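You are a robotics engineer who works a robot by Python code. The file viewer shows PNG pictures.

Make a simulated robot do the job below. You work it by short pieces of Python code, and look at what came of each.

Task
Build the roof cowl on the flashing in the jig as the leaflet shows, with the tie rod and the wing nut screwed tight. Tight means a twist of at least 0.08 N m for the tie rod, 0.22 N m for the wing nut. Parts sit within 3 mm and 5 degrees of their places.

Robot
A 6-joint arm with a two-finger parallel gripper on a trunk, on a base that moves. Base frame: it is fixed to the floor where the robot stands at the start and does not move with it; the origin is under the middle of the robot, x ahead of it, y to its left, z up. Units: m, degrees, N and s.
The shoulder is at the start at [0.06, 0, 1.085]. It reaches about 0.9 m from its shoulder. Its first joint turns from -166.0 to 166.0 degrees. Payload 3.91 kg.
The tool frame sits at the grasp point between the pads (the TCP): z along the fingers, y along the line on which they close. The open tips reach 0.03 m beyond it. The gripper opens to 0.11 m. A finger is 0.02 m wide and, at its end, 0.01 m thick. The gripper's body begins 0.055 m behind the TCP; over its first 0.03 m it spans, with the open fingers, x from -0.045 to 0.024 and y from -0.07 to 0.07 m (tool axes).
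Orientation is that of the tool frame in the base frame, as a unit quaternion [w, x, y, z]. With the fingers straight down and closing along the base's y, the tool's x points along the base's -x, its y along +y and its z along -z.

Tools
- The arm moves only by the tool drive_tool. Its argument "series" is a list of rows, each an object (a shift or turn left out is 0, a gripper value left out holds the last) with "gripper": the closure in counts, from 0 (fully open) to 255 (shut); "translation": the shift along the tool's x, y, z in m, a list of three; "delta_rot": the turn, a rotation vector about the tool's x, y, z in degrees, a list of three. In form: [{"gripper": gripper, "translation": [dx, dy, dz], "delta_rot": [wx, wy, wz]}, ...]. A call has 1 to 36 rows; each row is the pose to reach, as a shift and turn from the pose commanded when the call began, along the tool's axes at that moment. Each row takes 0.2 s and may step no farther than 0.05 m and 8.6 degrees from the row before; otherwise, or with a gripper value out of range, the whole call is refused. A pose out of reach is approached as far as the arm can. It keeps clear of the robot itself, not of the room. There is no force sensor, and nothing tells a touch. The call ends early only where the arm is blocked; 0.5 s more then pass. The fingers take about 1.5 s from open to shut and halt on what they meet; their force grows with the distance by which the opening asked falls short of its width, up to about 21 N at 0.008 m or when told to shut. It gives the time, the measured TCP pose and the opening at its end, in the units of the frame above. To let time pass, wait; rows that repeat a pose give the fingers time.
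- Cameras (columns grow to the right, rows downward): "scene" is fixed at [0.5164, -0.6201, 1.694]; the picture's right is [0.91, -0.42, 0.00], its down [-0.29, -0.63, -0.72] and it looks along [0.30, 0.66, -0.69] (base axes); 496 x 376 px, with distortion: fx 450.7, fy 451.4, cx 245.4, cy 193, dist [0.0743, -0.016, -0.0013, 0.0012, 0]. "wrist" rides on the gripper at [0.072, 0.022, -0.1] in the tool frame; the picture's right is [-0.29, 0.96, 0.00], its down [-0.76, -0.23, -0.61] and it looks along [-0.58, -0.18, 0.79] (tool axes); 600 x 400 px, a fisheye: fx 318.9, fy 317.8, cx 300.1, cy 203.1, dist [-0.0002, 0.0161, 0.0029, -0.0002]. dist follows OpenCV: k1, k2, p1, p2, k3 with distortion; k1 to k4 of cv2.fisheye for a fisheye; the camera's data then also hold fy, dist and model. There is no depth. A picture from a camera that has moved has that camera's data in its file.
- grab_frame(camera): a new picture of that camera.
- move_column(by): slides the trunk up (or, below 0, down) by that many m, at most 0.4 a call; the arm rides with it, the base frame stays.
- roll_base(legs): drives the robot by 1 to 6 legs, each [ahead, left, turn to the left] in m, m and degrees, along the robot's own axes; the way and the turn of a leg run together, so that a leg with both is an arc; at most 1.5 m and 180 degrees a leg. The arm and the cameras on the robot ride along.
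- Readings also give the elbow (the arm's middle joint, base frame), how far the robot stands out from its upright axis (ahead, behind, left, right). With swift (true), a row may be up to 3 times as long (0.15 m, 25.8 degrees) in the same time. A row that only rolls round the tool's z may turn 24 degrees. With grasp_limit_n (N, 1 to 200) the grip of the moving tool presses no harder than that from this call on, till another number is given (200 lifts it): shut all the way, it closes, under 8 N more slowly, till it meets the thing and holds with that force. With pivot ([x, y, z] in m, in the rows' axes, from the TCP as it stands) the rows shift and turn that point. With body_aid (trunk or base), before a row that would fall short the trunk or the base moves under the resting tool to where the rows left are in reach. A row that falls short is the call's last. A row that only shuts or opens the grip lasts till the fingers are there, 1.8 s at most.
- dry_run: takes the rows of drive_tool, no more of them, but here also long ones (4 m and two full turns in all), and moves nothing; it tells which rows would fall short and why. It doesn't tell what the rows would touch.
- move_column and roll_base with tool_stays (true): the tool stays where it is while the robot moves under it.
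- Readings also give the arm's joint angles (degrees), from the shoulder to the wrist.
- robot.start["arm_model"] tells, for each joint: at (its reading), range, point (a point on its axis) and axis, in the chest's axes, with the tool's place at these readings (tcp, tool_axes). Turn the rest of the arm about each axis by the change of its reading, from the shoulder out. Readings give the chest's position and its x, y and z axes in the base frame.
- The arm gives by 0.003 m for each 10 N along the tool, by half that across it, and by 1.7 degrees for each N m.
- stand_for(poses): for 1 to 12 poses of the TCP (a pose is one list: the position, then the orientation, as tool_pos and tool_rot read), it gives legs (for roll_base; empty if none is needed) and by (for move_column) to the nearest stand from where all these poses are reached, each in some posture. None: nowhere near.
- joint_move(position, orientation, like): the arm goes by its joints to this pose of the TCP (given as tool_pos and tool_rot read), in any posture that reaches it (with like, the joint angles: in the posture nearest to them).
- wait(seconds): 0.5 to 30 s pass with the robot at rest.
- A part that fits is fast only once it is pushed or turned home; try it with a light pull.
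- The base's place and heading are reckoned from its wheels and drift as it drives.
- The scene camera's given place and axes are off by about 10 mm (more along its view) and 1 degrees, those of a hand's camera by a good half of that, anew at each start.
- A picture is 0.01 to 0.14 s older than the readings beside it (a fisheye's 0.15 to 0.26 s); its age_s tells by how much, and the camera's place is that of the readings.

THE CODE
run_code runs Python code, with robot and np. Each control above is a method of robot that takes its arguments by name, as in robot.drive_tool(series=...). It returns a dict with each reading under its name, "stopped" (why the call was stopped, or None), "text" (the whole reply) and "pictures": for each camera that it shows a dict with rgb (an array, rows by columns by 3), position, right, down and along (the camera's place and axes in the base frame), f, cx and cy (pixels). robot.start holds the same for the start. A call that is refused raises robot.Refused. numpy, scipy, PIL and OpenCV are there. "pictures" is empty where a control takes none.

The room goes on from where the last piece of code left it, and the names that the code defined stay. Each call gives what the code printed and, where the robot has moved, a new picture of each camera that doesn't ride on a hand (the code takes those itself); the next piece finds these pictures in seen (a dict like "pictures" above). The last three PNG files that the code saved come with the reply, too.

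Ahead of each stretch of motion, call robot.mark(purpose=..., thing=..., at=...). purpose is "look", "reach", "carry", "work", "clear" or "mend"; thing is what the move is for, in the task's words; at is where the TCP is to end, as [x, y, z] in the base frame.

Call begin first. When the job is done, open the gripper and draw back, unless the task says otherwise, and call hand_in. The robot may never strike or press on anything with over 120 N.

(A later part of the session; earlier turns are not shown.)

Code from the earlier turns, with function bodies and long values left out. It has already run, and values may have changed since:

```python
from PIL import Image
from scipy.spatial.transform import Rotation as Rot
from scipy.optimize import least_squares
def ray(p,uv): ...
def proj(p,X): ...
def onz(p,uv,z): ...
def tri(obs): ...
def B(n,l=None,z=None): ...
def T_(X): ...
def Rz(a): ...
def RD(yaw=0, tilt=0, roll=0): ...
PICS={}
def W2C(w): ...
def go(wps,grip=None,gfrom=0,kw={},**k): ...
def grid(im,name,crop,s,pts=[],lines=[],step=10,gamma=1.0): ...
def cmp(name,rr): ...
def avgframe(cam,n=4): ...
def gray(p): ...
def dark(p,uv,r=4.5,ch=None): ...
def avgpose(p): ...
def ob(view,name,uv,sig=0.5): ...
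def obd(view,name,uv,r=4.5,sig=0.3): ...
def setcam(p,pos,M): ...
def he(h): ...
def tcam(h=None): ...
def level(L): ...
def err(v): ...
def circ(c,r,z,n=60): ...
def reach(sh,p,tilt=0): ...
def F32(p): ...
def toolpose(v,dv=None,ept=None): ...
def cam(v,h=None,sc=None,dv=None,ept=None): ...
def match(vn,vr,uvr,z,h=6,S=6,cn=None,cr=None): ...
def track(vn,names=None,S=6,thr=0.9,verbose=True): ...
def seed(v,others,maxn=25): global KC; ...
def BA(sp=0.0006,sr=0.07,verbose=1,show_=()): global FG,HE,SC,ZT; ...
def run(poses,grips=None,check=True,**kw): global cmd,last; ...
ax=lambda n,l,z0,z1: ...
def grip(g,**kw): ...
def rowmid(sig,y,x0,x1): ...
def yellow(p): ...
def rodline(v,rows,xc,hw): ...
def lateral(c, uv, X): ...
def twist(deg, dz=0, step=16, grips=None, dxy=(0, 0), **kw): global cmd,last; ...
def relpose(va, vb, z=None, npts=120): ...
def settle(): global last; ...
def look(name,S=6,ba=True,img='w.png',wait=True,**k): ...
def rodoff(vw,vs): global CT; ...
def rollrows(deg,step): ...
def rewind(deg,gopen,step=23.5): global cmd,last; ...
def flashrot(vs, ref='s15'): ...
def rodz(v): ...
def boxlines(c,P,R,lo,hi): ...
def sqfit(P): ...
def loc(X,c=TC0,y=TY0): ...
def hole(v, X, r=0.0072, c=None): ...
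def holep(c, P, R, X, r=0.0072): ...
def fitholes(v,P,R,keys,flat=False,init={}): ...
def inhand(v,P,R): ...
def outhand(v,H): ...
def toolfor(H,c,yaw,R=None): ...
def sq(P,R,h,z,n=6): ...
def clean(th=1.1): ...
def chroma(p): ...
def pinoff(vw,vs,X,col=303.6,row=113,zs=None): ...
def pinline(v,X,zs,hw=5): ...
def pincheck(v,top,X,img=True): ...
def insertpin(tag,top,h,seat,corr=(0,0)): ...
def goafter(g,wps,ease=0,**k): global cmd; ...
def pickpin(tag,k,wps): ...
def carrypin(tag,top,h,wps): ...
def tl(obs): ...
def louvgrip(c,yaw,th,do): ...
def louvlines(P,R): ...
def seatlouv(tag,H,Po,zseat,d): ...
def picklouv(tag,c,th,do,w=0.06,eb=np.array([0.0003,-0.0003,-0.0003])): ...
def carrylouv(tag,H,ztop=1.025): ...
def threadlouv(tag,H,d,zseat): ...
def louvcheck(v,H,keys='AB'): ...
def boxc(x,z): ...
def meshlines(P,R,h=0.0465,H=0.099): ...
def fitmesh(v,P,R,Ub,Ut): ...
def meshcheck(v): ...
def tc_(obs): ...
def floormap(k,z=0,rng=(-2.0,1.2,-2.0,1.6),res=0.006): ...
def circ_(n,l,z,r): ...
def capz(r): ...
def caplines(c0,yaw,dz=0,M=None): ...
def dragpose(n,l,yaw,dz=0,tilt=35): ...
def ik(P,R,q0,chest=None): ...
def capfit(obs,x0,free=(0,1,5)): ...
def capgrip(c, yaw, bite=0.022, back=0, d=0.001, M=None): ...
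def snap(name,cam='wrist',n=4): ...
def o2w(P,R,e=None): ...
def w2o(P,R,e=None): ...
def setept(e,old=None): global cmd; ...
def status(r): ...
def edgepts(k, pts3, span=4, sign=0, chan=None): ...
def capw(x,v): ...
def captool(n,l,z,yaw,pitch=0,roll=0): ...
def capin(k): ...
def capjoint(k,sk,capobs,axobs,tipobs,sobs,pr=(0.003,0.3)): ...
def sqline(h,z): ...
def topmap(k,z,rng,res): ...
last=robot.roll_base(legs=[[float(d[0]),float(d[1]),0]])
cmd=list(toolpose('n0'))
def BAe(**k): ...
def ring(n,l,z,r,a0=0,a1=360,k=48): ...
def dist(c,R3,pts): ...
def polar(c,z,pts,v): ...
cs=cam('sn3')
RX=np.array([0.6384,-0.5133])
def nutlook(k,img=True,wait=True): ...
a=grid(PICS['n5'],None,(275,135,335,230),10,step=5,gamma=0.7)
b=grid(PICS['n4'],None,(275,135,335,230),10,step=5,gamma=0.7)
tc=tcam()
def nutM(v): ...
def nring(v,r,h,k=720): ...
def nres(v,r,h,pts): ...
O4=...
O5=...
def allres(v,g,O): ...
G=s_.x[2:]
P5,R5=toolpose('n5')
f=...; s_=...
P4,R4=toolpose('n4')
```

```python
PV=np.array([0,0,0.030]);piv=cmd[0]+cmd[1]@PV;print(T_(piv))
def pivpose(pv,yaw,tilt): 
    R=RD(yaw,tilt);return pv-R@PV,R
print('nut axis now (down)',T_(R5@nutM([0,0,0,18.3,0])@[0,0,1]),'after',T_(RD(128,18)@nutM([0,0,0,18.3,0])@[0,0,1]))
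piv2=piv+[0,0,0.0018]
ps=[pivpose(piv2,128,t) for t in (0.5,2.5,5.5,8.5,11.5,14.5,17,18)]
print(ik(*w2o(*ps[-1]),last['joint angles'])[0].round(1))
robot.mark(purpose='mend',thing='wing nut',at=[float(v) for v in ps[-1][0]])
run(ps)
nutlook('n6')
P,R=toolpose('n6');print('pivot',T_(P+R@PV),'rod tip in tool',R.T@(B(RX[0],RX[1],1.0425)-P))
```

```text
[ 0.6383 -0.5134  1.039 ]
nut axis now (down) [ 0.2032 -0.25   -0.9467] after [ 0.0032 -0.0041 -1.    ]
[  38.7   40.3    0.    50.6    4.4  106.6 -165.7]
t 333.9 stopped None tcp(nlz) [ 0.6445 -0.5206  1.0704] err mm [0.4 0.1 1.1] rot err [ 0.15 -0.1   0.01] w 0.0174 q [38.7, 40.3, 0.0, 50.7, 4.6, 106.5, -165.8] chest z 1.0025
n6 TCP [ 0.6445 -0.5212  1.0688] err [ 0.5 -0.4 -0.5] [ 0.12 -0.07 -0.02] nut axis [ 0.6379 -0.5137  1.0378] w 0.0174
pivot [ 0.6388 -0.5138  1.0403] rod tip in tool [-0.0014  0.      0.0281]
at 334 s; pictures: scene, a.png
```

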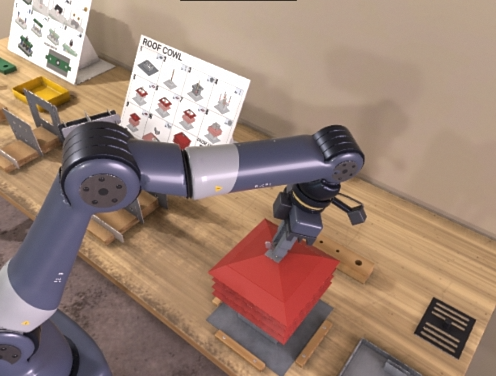

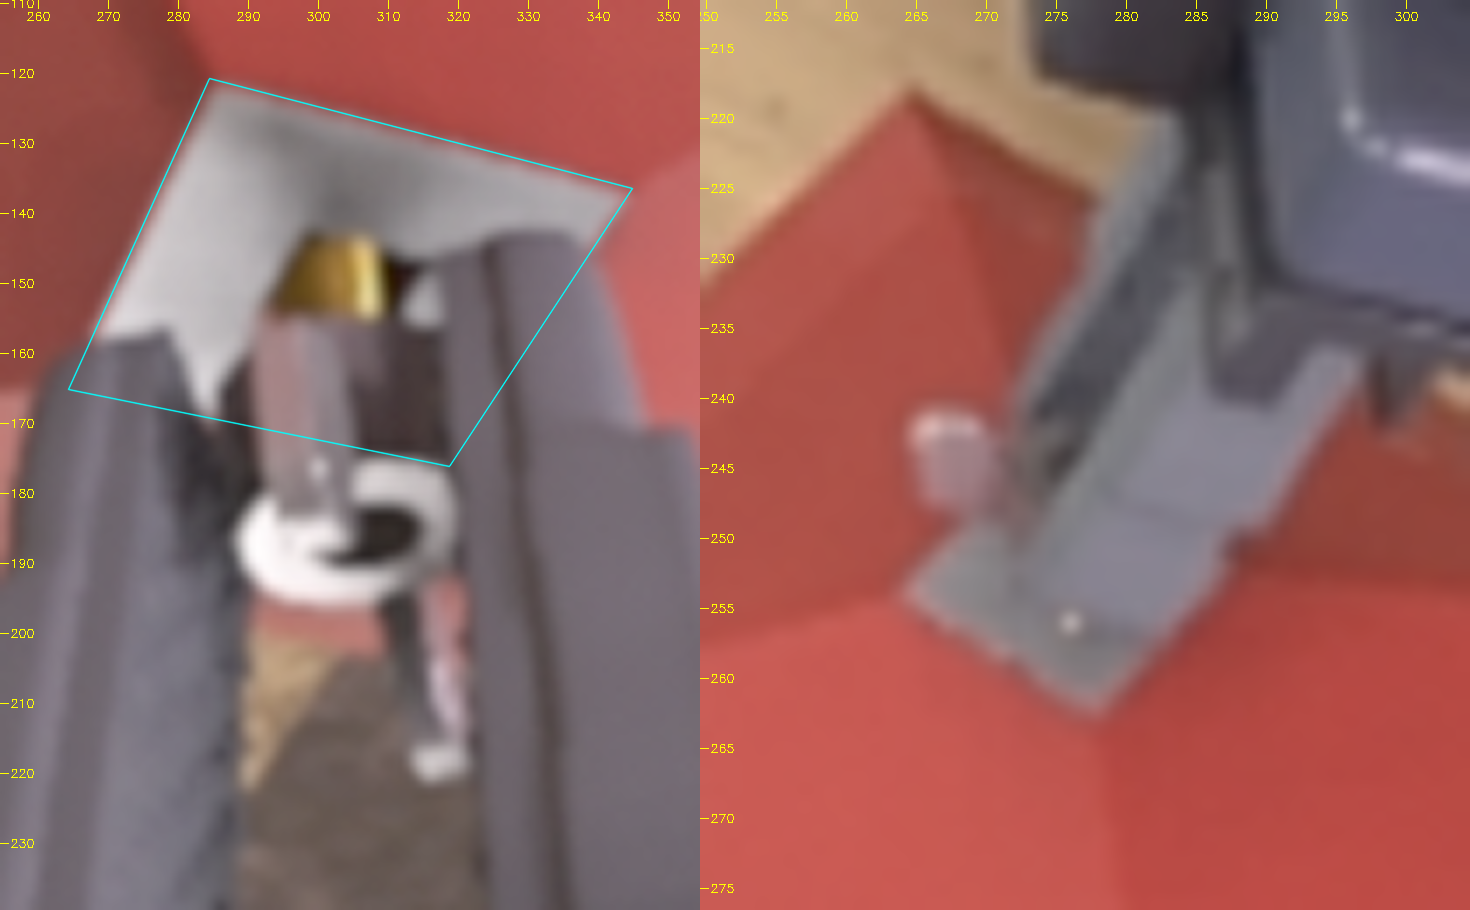

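```python
V5=np.array([-0.0034,0.0003,0.0184,18.4,0]);NH=0.0135
def nutdraw(k,v,crop=(265,115,345,215),s=9):
    c=cam(k);P,R=toolpose(k)
    W=lambda X:P+X@R.T
    L=[proj(c,W(nring(v,0.0083,0,40))),proj(c,W(nring(v,0.009,NH,40))),proj(c,W(nring(v,0.004,NH,40)))]+[proj(c,ring(RX[0],RX[1],z,0.004)) for z in (1.027,1.0425)]
    print(k,'nut top',T_(W(v[:3])).round(4),'bottom',T_(W(v[:3]+nutM(v)@[0,0,NH])).round(4))
    return np.hstack([grid(PICS[k],None,crop,s,step=10,gamma=0.75,lines=l) for l in (L,[])])
Image.fromarray(nutdraw('n6',V5)).save('a.png');Image.fromarray(nutdraw('n5',V5)).save('b.png')
for k,pts in (('n6',[(285.5,122.5),(344.5,138),(297.5,142.5),(315.5,147.5)]),('n5',[(288.5,120.5),(346.5,143),(301.5,146.7)]),('n4',[(289,113.5),(346,134),(300.3,138.8),(317.5,144.7)])):
    print(k,[T_(onz(cam(k),q,1.027)).round(4).tolist() for q in pts])
X,r=tri([(cam('n6'),(297.5,142.5)),(cam('n3'),(303.5,129.5)),(cam('n4'),(300.3,138.8)),(cam('n5'),(301.5,146.7))]);print(T_(X),r)
X,r=tri([(cam('n6'),(285.5,122.5)),(cam('n3'),(292.5,105.5)),(cam('n4'),(289,113.5)),(cam('n5'),(288.5,120.5))]);print(T_(X),r)
```

```text
n6 nut top [ 0.6388 -0.5143  1.0523] bottom [ 0.6389 -0.5144  1.0388]
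n5 nut top [ 0.6367 -0.5108  1.0522] bottom [ 0.6395 -0.5142  1.0394]
n6 [[0.6524, -0.528, 1.027], [0.6201, -0.5278, 1.027], [0.642, -0.5173, 1.027], [0.6317, -0.5168, 1.027]]
n5 [[0.6531, -0.5287, 1.027], [0.6207, -0.5281, 1.027], [0.6416, -0.5172, 1.027]]
n4 [[0.653, -0.5285, 1.027], [0.6205, -0.5288, 1.027], [0.6422, -0.5169, 1.027], [0.6322, -0.517, 1.027]]
[ 0.6418 -0.5169  1.0265] [array([-0.1,  0. ]), array([-0. ,  0.1]), array([ 0.7, -0.2]), array([-0.6, -0. ])]
[ 0.6533 -0.5296  1.0292] [array([-0.4,  0.1]), array([0.3, 0.4]), array([ 0. , -0.6]), array([ 0. , -0.1])]
at 334 s; pictures: a.png, b.png
```

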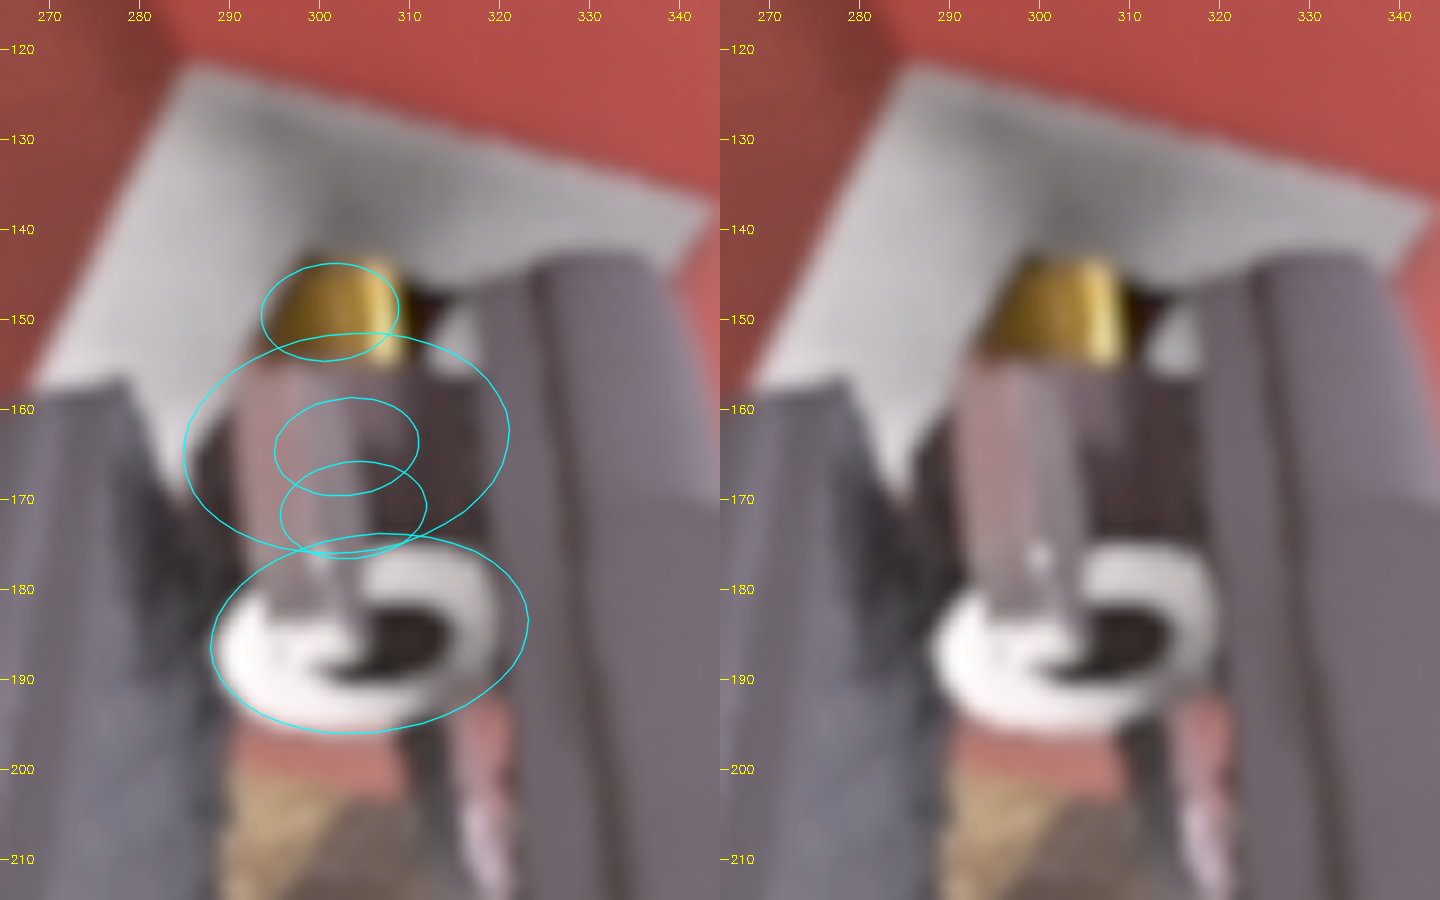

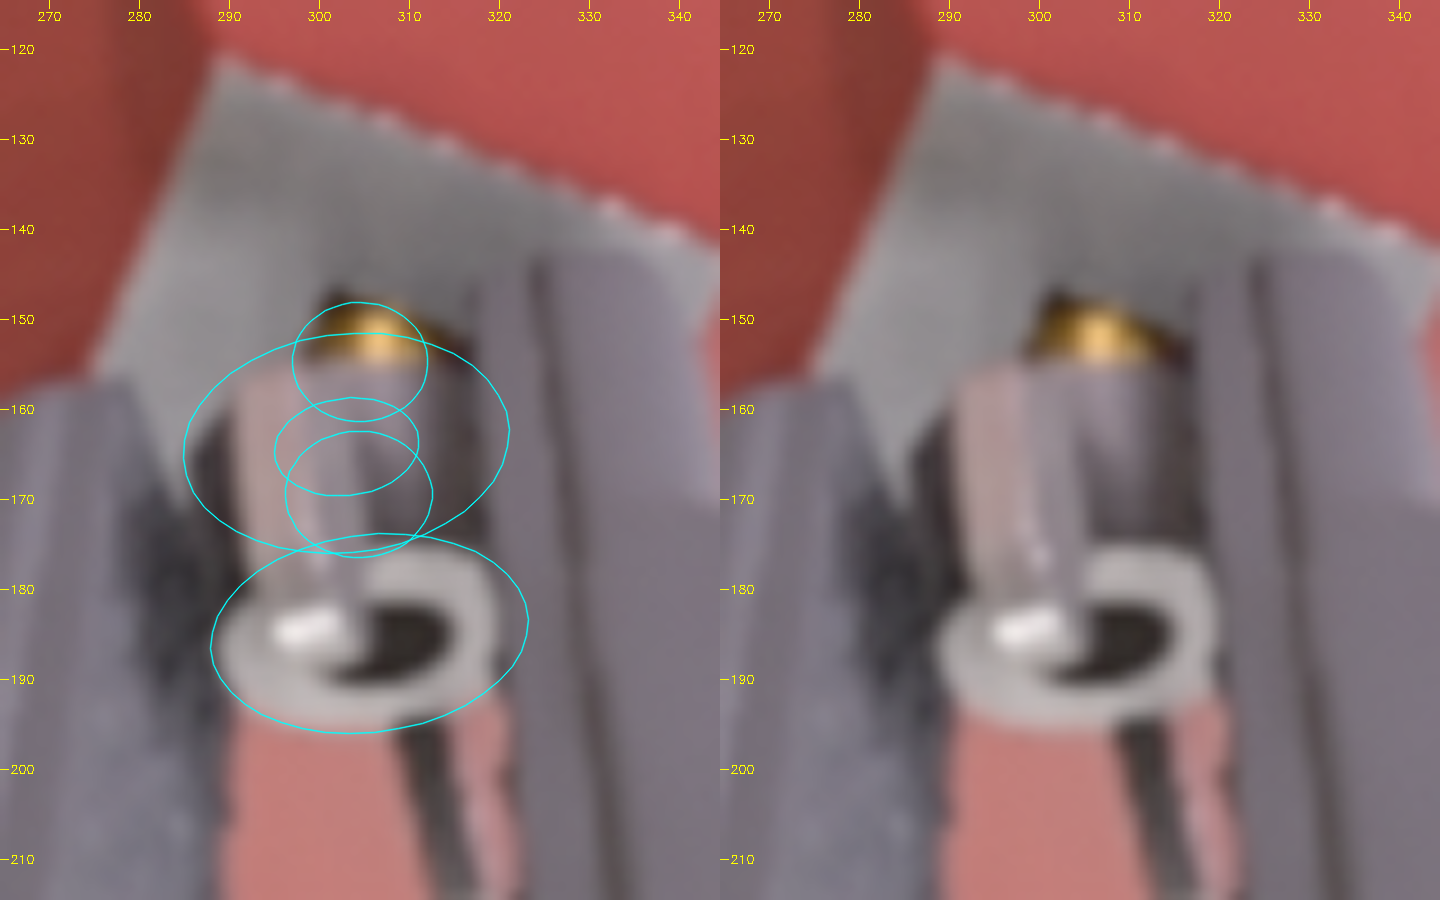

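```python
go([(cmd[0]+B(-0.0001,0.0003,-0.0025),cmd[1])],v=0.0015)
nutlook('n7',img=False)
P,R=toolpose('n7');print('pivot',T_(P+R@PV))
a=np.hstack([grid(PICS[k],None,(265,115,345,225),8,step=10,gamma=0.75) for k in ('n6','n7')]);Image.fromarray(a).save('a.png')
Image.fromarray(np.hstack([grid(PICS[k],None,(255,228,297,268),16,step=5,gamma=0.8) for k in ('sn6','sn7')])).save('b.png')
```

```text
t 335.2 stopped None tcp(nlz) [ 0.6454 -0.5217  1.067 ] err mm [ 1.5 -1.2  0.2] rot err [ 0.16 -0.26 -0.01] w 0.0174 q [38.7, 40.4, 0.0, 51.0, 4.5, 106.1, -165.8] chest z 1.0026
n7 TCP [ 0.645  -0.521   1.0659] err [ 1.2 -0.5 -0.9] [ 0.1  -0.07 -0.02] nut axis [ 0.6385 -0.5135  1.035 ] w 0.0174
pivot [ 0.6394 -0.5136  1.0374]
at 336 s; pictures: scene, a.png, b.png
```

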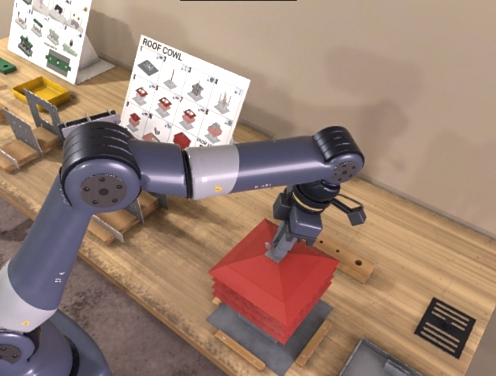

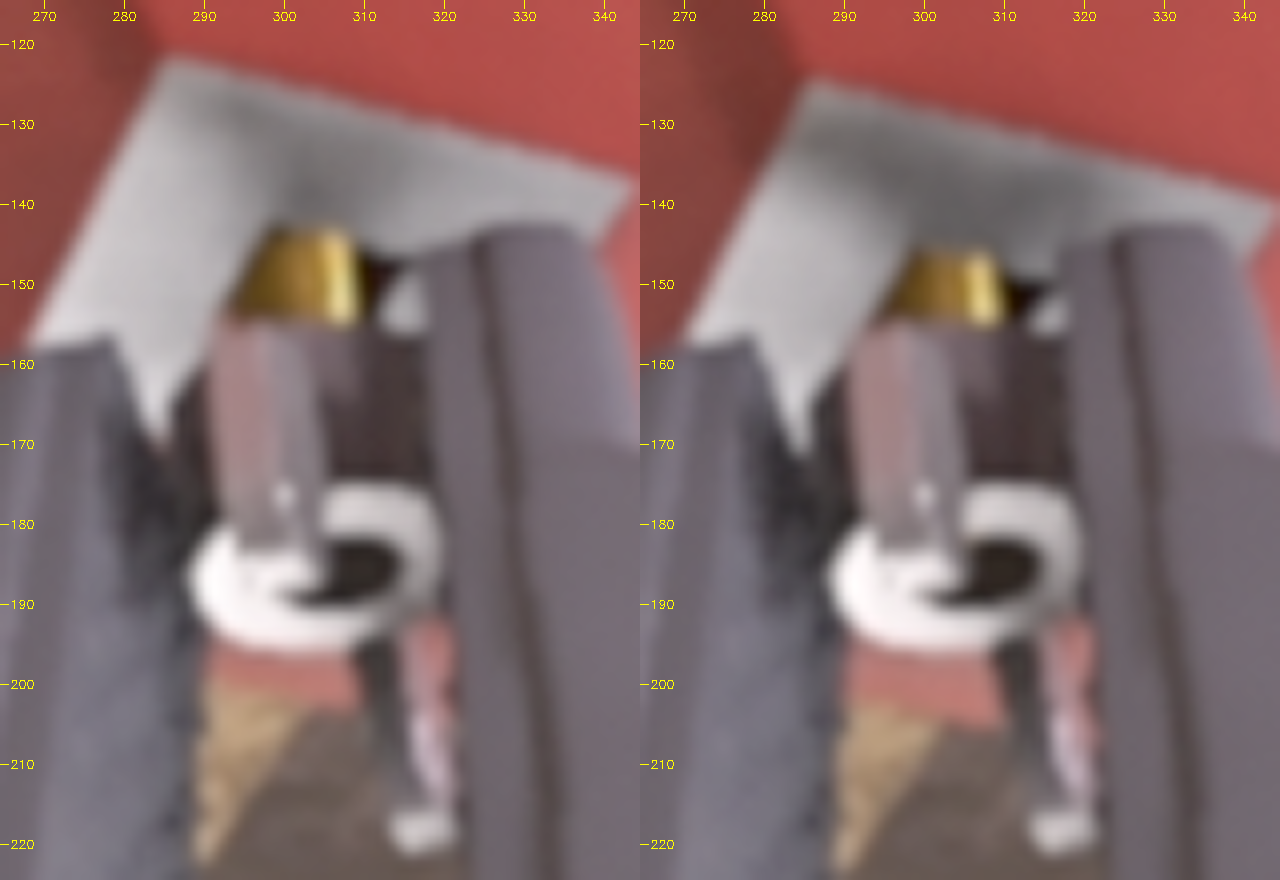

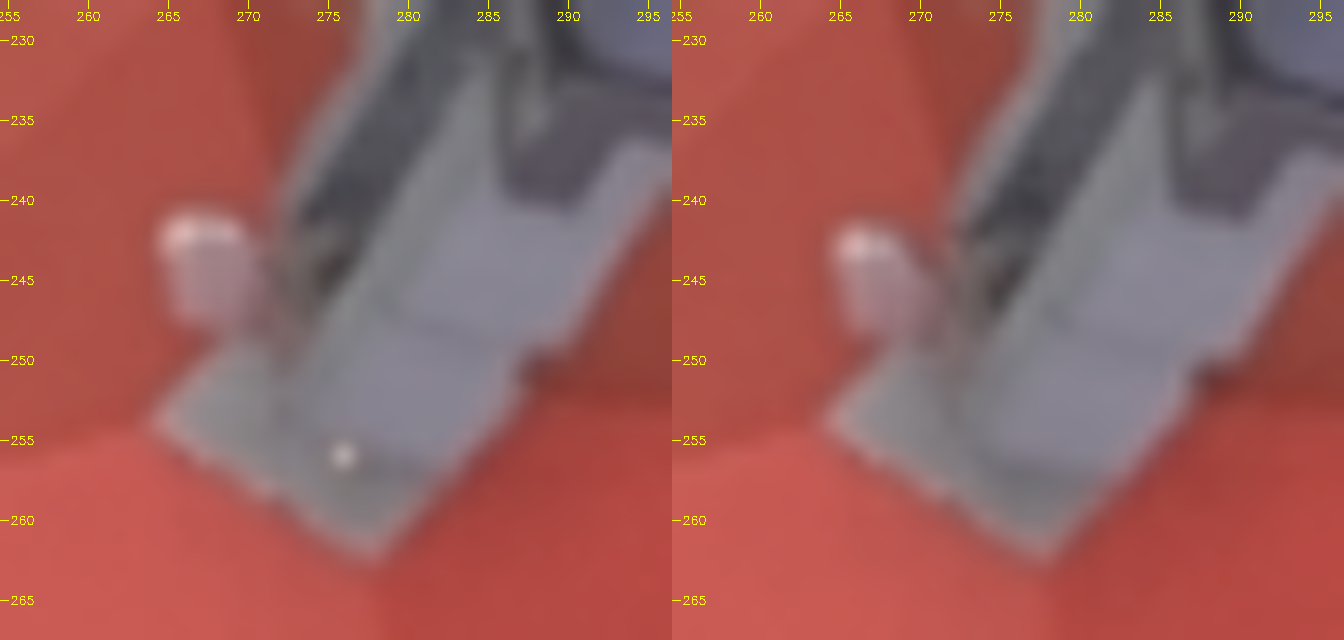

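```python
go([(cmd[0]+B(-0.0002,0.0,-0.0035),cmd[1])],v=0.002)
nutlook('n8',img=False)
P,R=toolpose('n8');print('pivot',T_(P+R@PV))
a=np.hstack([grid(PICS[k],None,(265,115,345,225),8,step=10,gamma=0.75) for k in ('n7','n8')]);Image.fromarray(a).save('a.png')
Image.fromarray(np.hstack([grid(PICS[k],None,(255,228,297,268),16,step=5,gamma=0.8) for k in ('sn7','sn8')])).save('b.png')
```

```text
t 336.6 stopped None tcp(nlz) [ 0.6456 -0.5199  1.0619] err mm [ 2.   0.6 -1.4] rot err [ 0.16 -0.26 -0.01] w 0.0174 q [38.7, 40.4, 0.0, 51.5, 4.6, 105.4, -165.8] chest z 1.0025
n8 TCP [ 0.645  -0.5207  1.0617] err [ 1.3 -0.2 -1.7] [ 0.17 -0.18 -0.07] nut axis [ 0.6385 -0.5132  1.0307] w 0.0174
pivot [ 0.6394 -0.5133  1.0332]
at 337 s; pictures: scene, a.png, b.png
```

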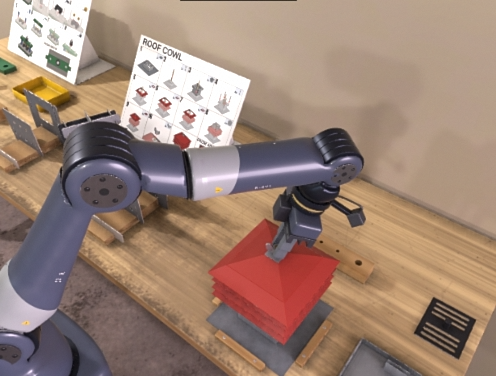

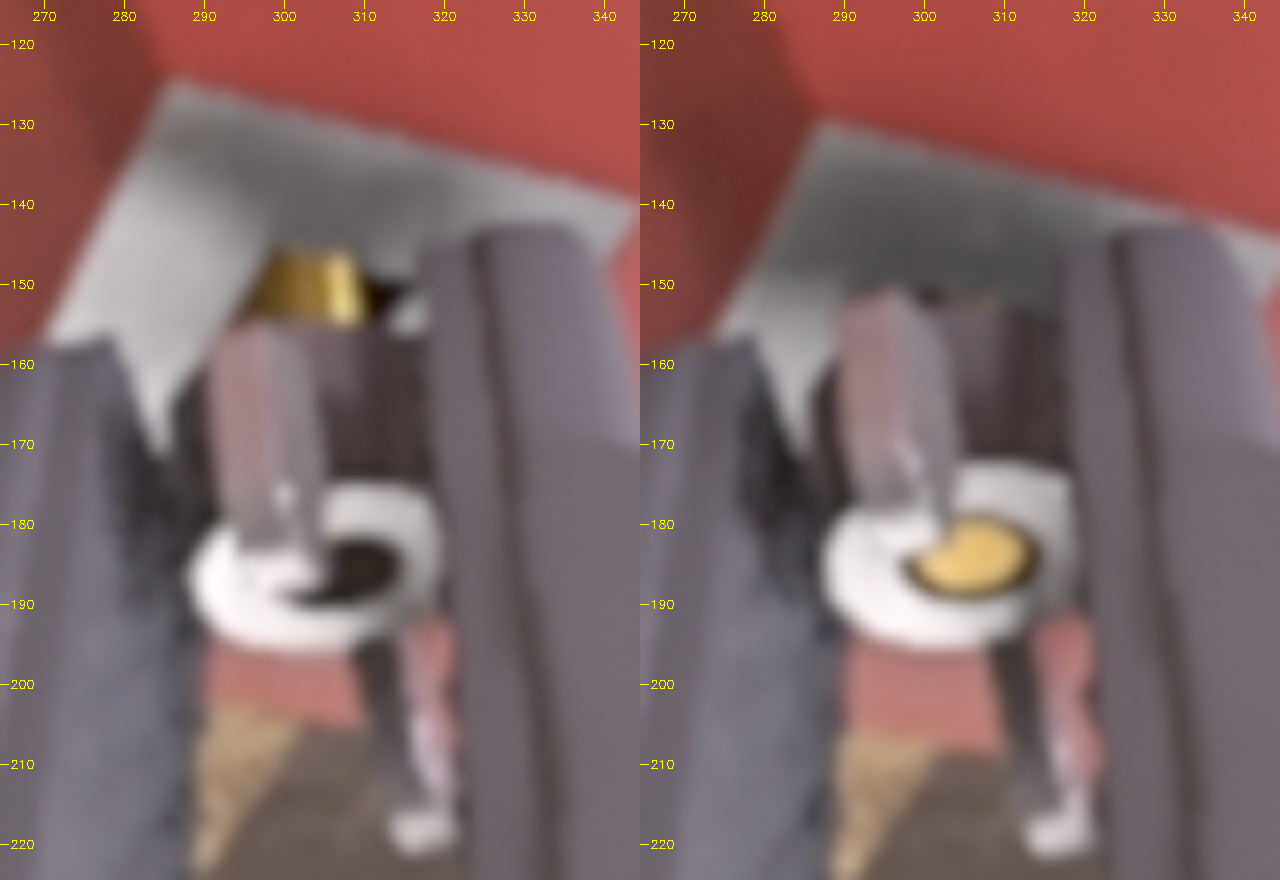

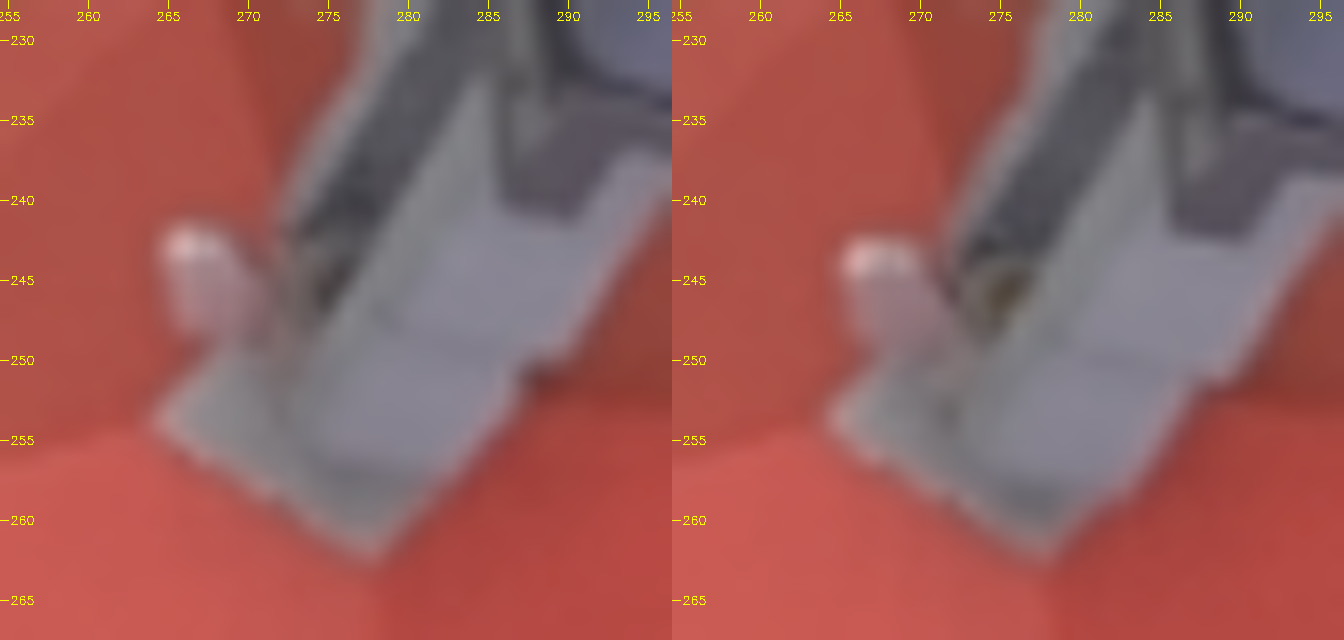

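```python
piv=cmd[0]+cmd[1]@PV;tgt=B(0.6384,-0.5130,1.0362);print(T_(piv))
ts=(18,17,14,10,6,2.5,0.5,0);fr=(0,0.1,0.3,0.5,0.7,0.9,1,1)
ps=[pivpose(piv+(tgt-piv)*f_,128,t) for t,f_ in zip(ts,fr)]
run(ps,[W2C(0.028)]+[None]*7)
nutlook('n9',img=False)
a=np.hstack([grid(PICS[k],None,(255,115,355,235),7,step=10,gamma=0.75) for k in ('n8','n9')]);Image.fromarray(a).save('a.png')
Image.fromarray(np.hstack([grid(PICS[k],None,(255,228,297,268),16,step=5,gamma=0.8) for k in ('sn8','sn9')])).save('b.png')
```

```text
[ 0.638  -0.5132  1.0348]
t 339.2 stopped None tcp(nlz) [ 0.6387 -0.512   1.0656] err mm [ 0.3  1.  -0.6] rot err [-0.02  0.16 -0.12] w 0.0285 q [36.4, 28.4, 0.0, 67.9, -0.1, 83.8, -164.0] chest z 1.0025
n9 TCP [ 0.6389 -0.5119  1.0658] err [ 0.5  1.1 -0.4] [-0.03  0.13 -0.1 ] nut axis [ 0.6384 -0.5125  1.0333] w 0.0285
at 340 s; pictures: scene, a.png, b.png
```

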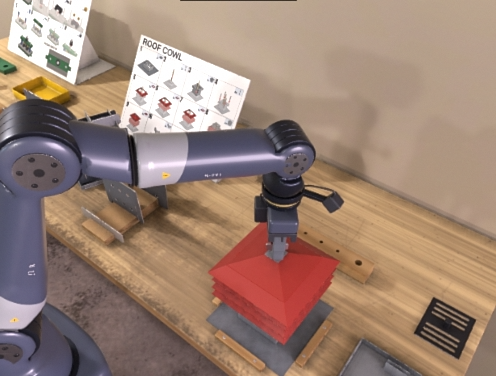

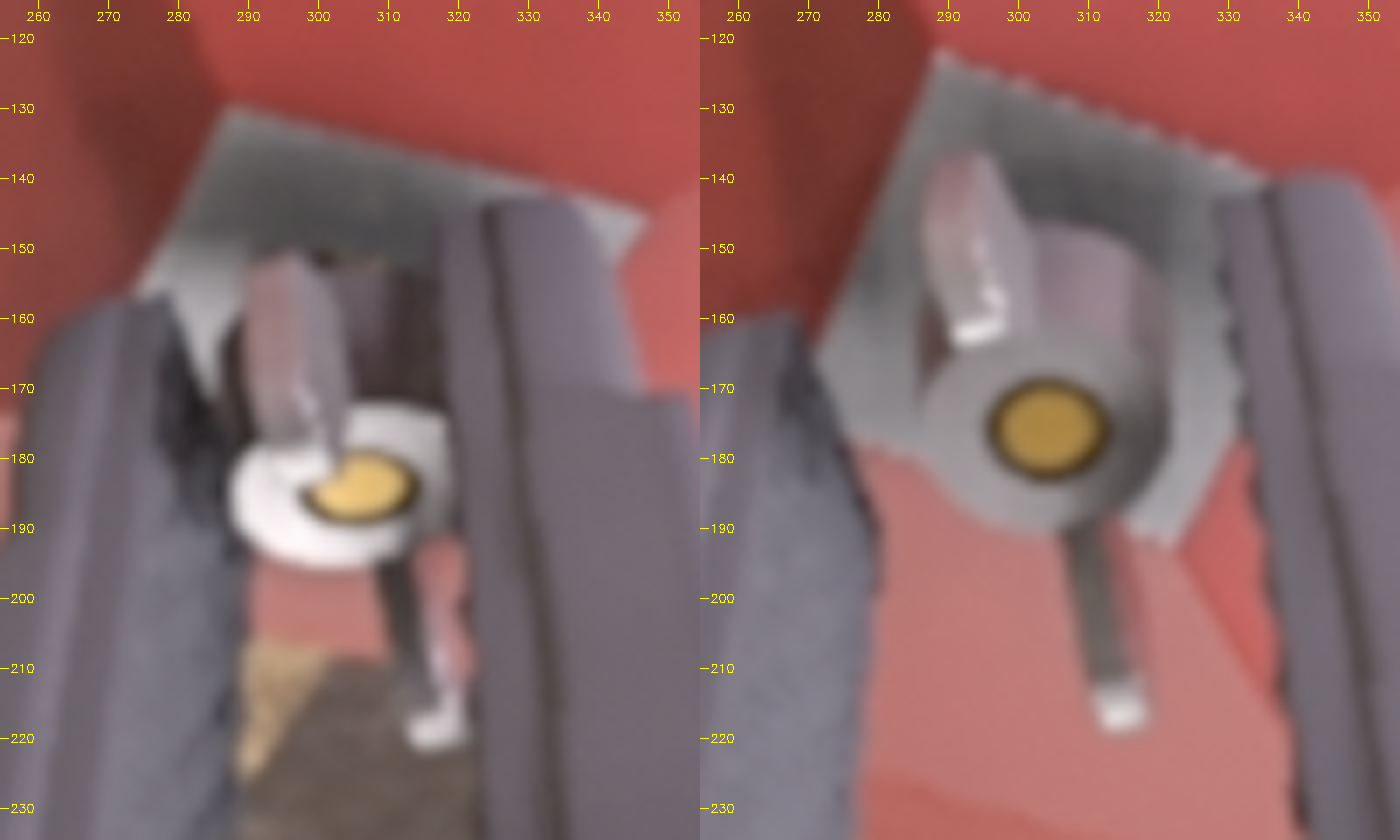

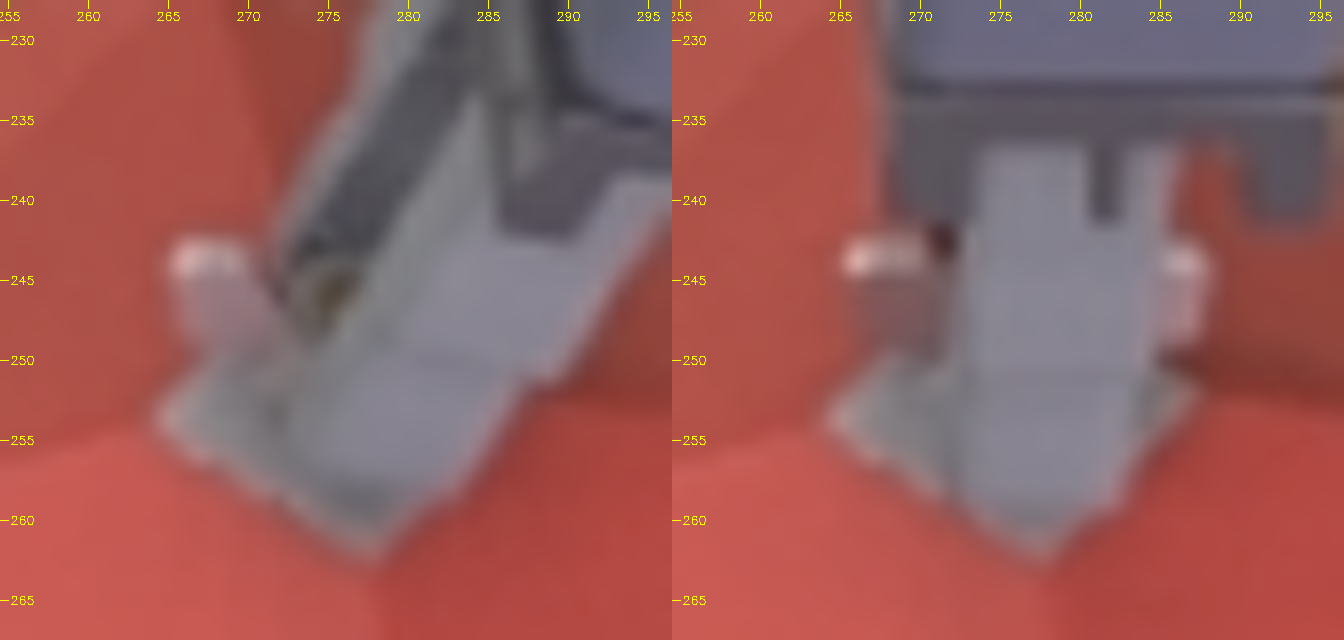

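```python
X,r=tri([(cam('n8'),(305.6,184.4)),(cam('n9'),(304.4,176.0))]);print(T_(X),r)
P,R=toolpose('n9');c=cam('n9')
for z in (1.0425,1.044,1.046): 
    X=onz(c,(304.4,176.0),z);print(z,T_(X).round(4),(R.T@(X-P)).round(4),'bottom edge at r=9:',[ (zz,round(np.linalg.norm((onz(c,(305,146.3),zz)-X)[:2]),4)) for zz in (1.028,1.030,1.032,1.034)])
print([T_(onz(c,q,1.027)).round(4).tolist() for q in ((288.3,121.3),(271,166),(321.7,193.3))])
```

```text
[ 0.6378 -0.5109  1.0419] [array([ 0.2, -0.1]), array([-0.1,  0. ])]
1.0425 [ 0.6378 -0.5113  1.0425] [-0.0012  0.0004  0.0233] bottom edge at r=9: [(1.028, np.float64(0.0086)), (1.03, np.float64(0.0097)), (1.032, np.float64(0.0107)), (1.034, np.float64(0.0117))]
1.044 [ 0.6382 -0.5121  1.044 ] [-0.0003  0.0007  0.0218] bottom edge at r=9: [(1.028, np.float64(0.0077)), (1.03, np.float64(0.0087)), (1.032, np.float64(0.0097)), (1.034, np.float64(0.0107))]
1.046 [ 0.6386 -0.5133  1.046 ] [0.0009 0.001  0.0198] bottom edge at r=9: [(1.028, np.float64(0.0065)), (1.03, np.float64(0.0075)), (1.032, np.float64(0.0085)), (1.034, np.float64(0.0095))]
[[0.653, -0.5289, 1.027], [0.6529, -0.5018, 1.027], [0.6211, -0.4952, 1.027]]
at 340 s; pictures: none, as the robot has not moved
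```

```python
robot.mark(purpose='work',thing='wing nut',at=[float(v) for v in B(0.6384,-0.513,1.060)])
grip(255)
twist(330,dz=-0.002,step=20)
def nutlook2(k,ks=None):
    nutlook(k,img=False);ks=ks or [k]
    a=np.hstack([grid(PICS[j],None,(245,105,365,235),6,step=10,gamma=0.75) for j in ks]+[grid(PICS['s'+k],None,(250,215,302,280),12,step=5,gamma=0.8)]);Image.fromarray(a).save('a.png')
nutlook2('n10')
```

```text
t 340.3 stopped None tcp(nlz) [ 0.639  -0.5129  1.0657] err mm [ 0.6  0.1 -0.5] rot err [-0.02  0.16 -0.12] w 0.0171 q [36.4, 28.5, 0.0, 67.7, -0.1, 83.9, -164.0] chest z 1.0026
t 344.8 stopped None tcp(nlz) [ 0.6394 -0.5135  1.0655] err mm [ 1.  -0.5  1.3] rot err [-0.1  -0.21  0.09] w 0.0171 q [36.6, 28.2, 0.0, 68.2, 0.2, 83.2, 165.7] chest z 1.0025
n10 TCP [ 0.6389 -0.513   1.0653] err [0.6 0.1 1.1] [-0.03 -0.19 -0.  ] nut axis [ 0.6389 -0.5137  1.0328] w 0.0171
at 345 s; pictures: scene, a.png
```

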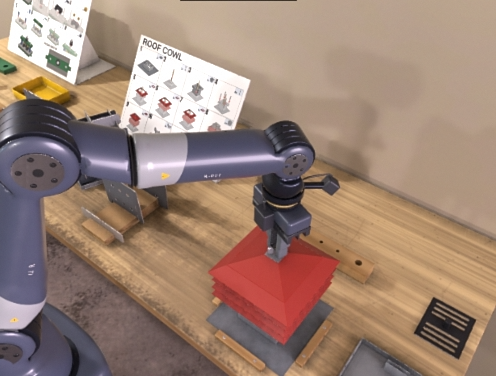

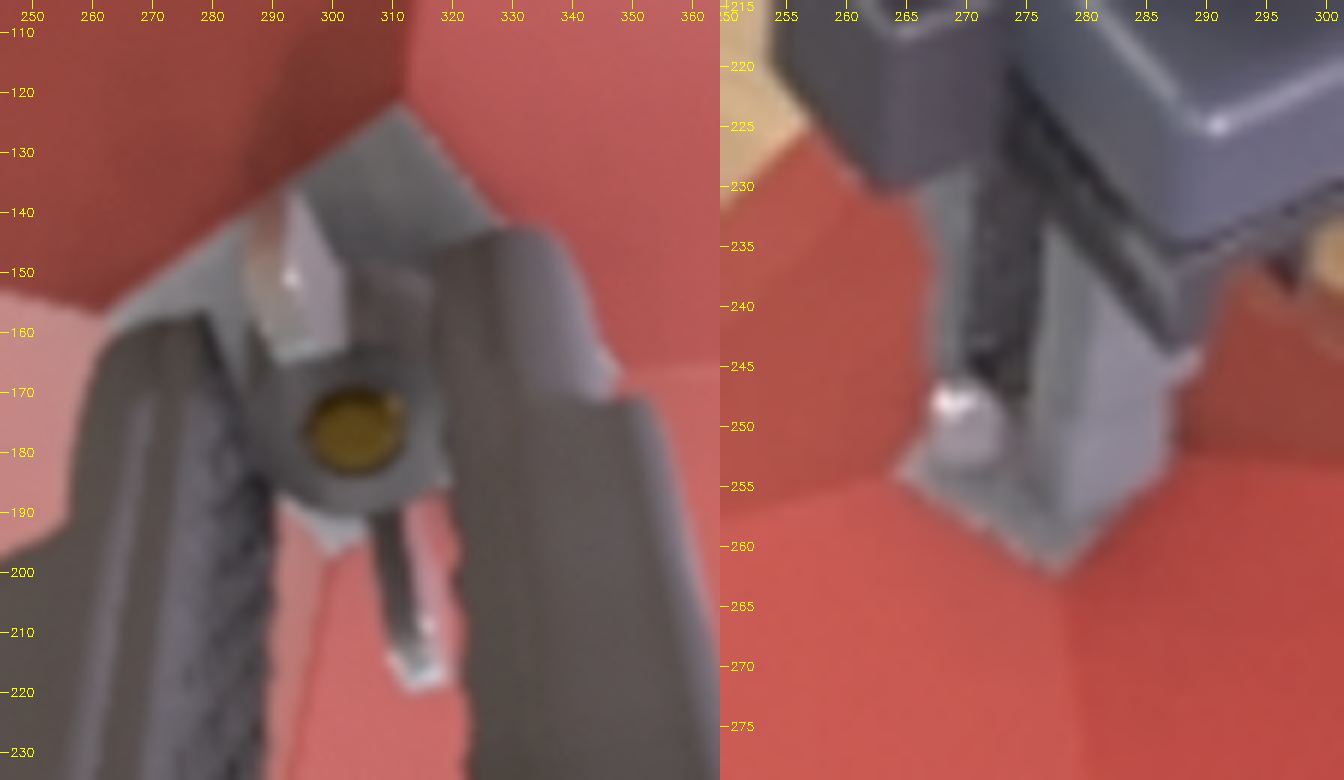

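```python
rewind(334,W2C(0.052))
nutlook2('n11',['n9','n11'])
```

```text
t 349.8 stopped None tcp(nlz) [ 0.6383 -0.5131  1.0643] err mm [ 0.  -0.1  0.1] rot err [-0.14 -0.18  0.19] w 0.0523 q [36.5, 28.3, 0.0, 68.3, 0.0, 83.2, -168.4] chest z 1.0025
n11 TCP [ 0.6376 -0.5129  1.0637] err [-0.7  0.1 -0.5] [ 0.02 -0.02  0.15] nut axis [ 0.6372 -0.5134  1.0312] w 0.0523
at 350 s; pictures: scene
```

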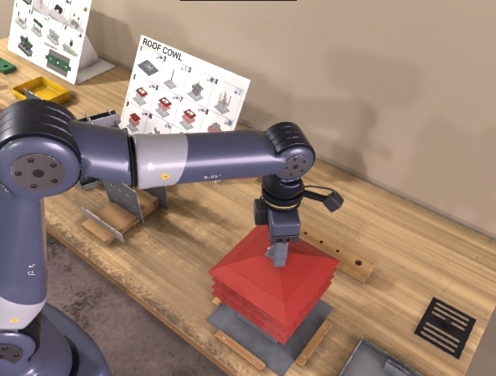

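```python
def cmpimg(ks,name='c.png',crop=(265,120,345,230),s=8): Image.fromarray(np.hstack([grid(PICS[j],None,crop,s,step=10,gamma=0.75) for j in ks])).save(name)
cmpimg(['n9','n11'],'c.png',s=9)
```

```text
at 350 s; pictures: c.png
```

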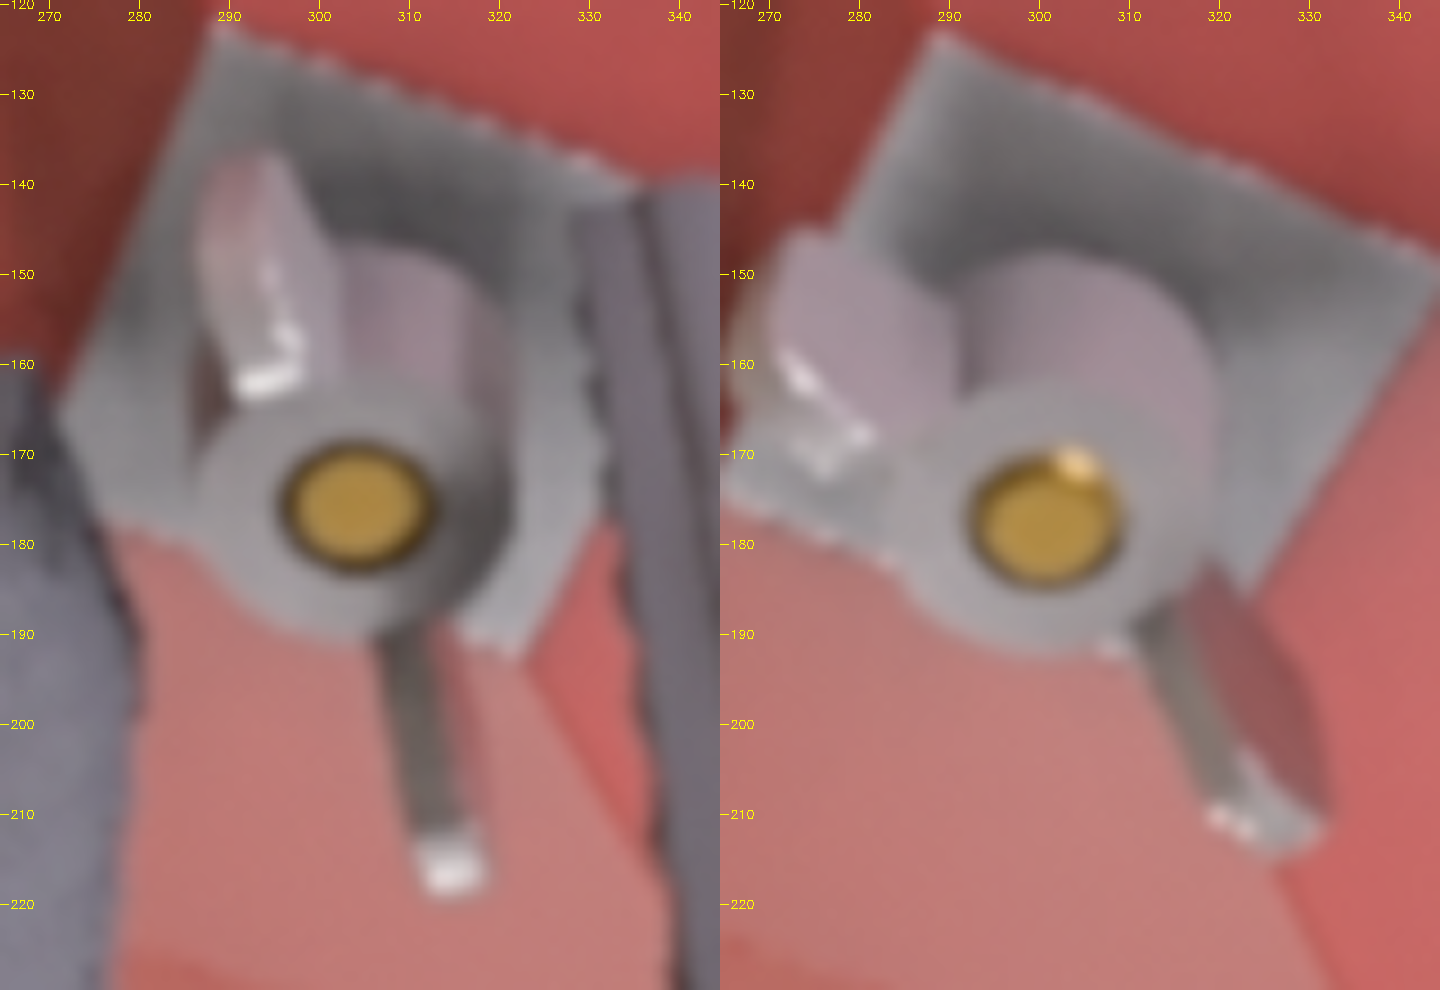

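```python
run([(cmd[0]+B(0.0005,0.0003,0),cmd[1])],[255],check=False)
twist(334,dz=-0.0011,step=21)
nutlook2('n12')
```

```text
t 351.0 stopped None tcp(nlz) [ 0.6372 -0.513   1.0641] err mm [-1.6 -0.3 -0.1] rot err [0.07 0.09 0.08] w 0.0163 q [36.5, 28.4, 0.0, 68.2, 0.1, 83.4, -168.4] chest z 1.0025
t 355.2 stopped None tcp(nlz) [ 0.639  -0.5129  1.0627] err mm [ 0.3 -0.2 -0.4] rot err [-0.1   0.05 -0.03] w 0.016 q [36.4, 28.4, 0.0, 68.3, 0.0, 83.2, 165.9] chest z 1.0025
n12 TCP [ 0.6387 -0.5126  1.0631] err [-0.1  0.1 -0. ] [-0.04  0.16 -0.02] nut axis [ 0.6385 -0.5133  1.0306] w 0.016
at 356 s; pictures: scene, a.png
```

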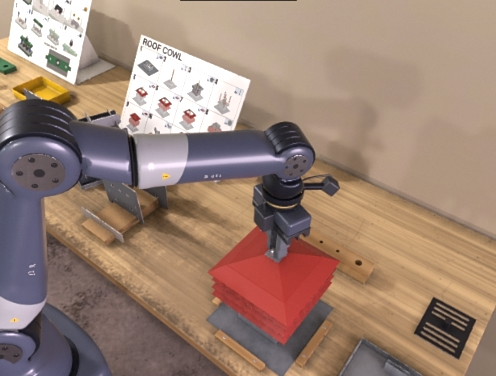

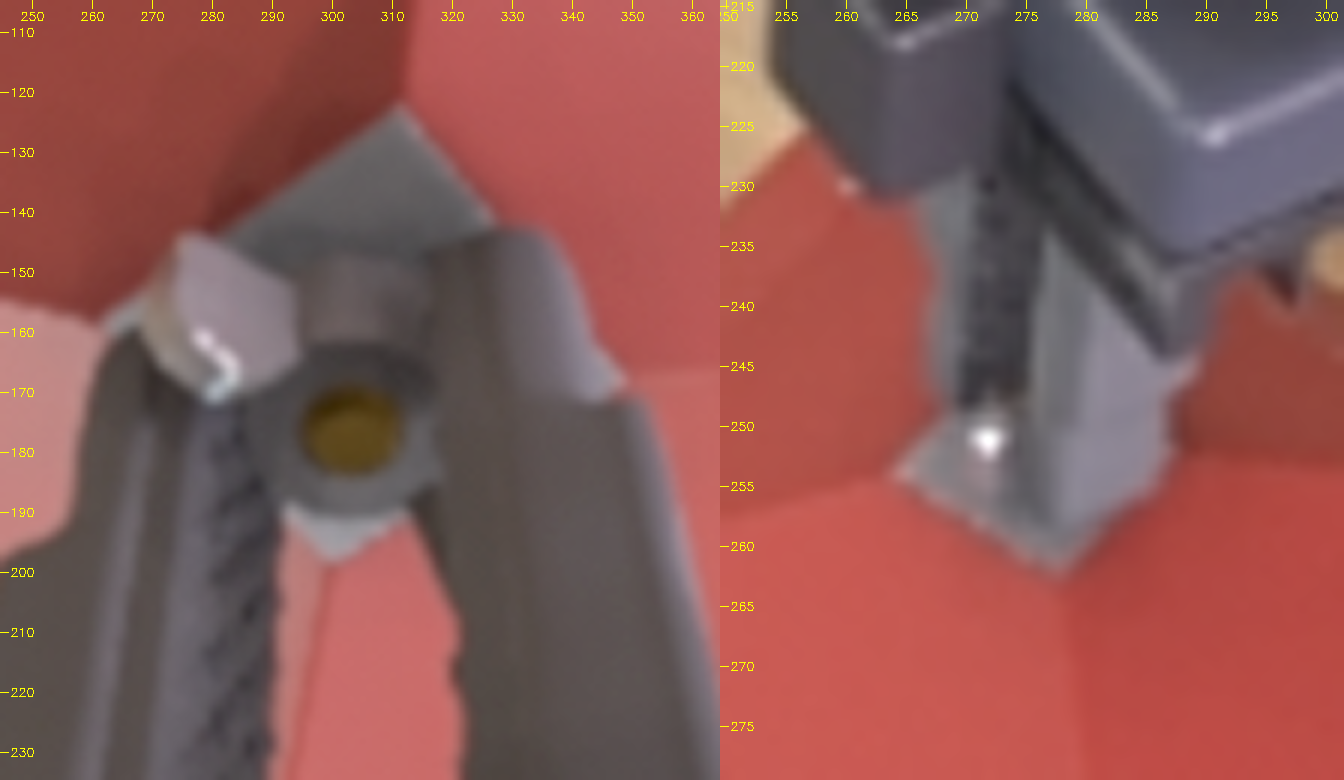

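```python
rewind(306,W2C(0.052))
nutlook('n13',img=False);cmpimg(['n11','n13'],'d.png',crop=(250,120,355,225),s=8)
def yawof(R): x=T_(R[:,0]);return np.degrees(np.arctan2(-x[1],-x[0]))
print(yawof(cmd[1]))
```

```text
t 359.9 stopped None tcp(nlz) [ 0.6375 -0.5131  1.0627] err mm [-1.3 -0.4 -0.4] rot err [0.02 0.16 0.03] w 0.0525 q [36.6, 28.6, 0.0, 68.3, 0.0, 83.2, -140.3] chest z 1.0025
n13 TCP [ 0.6383 -0.5129  1.0616] err [-0.5 -0.2 -1.5] [0.06 0.12 0.16] nut axis [ 0.6376 -0.5132  1.0291] w 0.0525
103.99071697107382
at 360 s; pictures: scene, d.png
```

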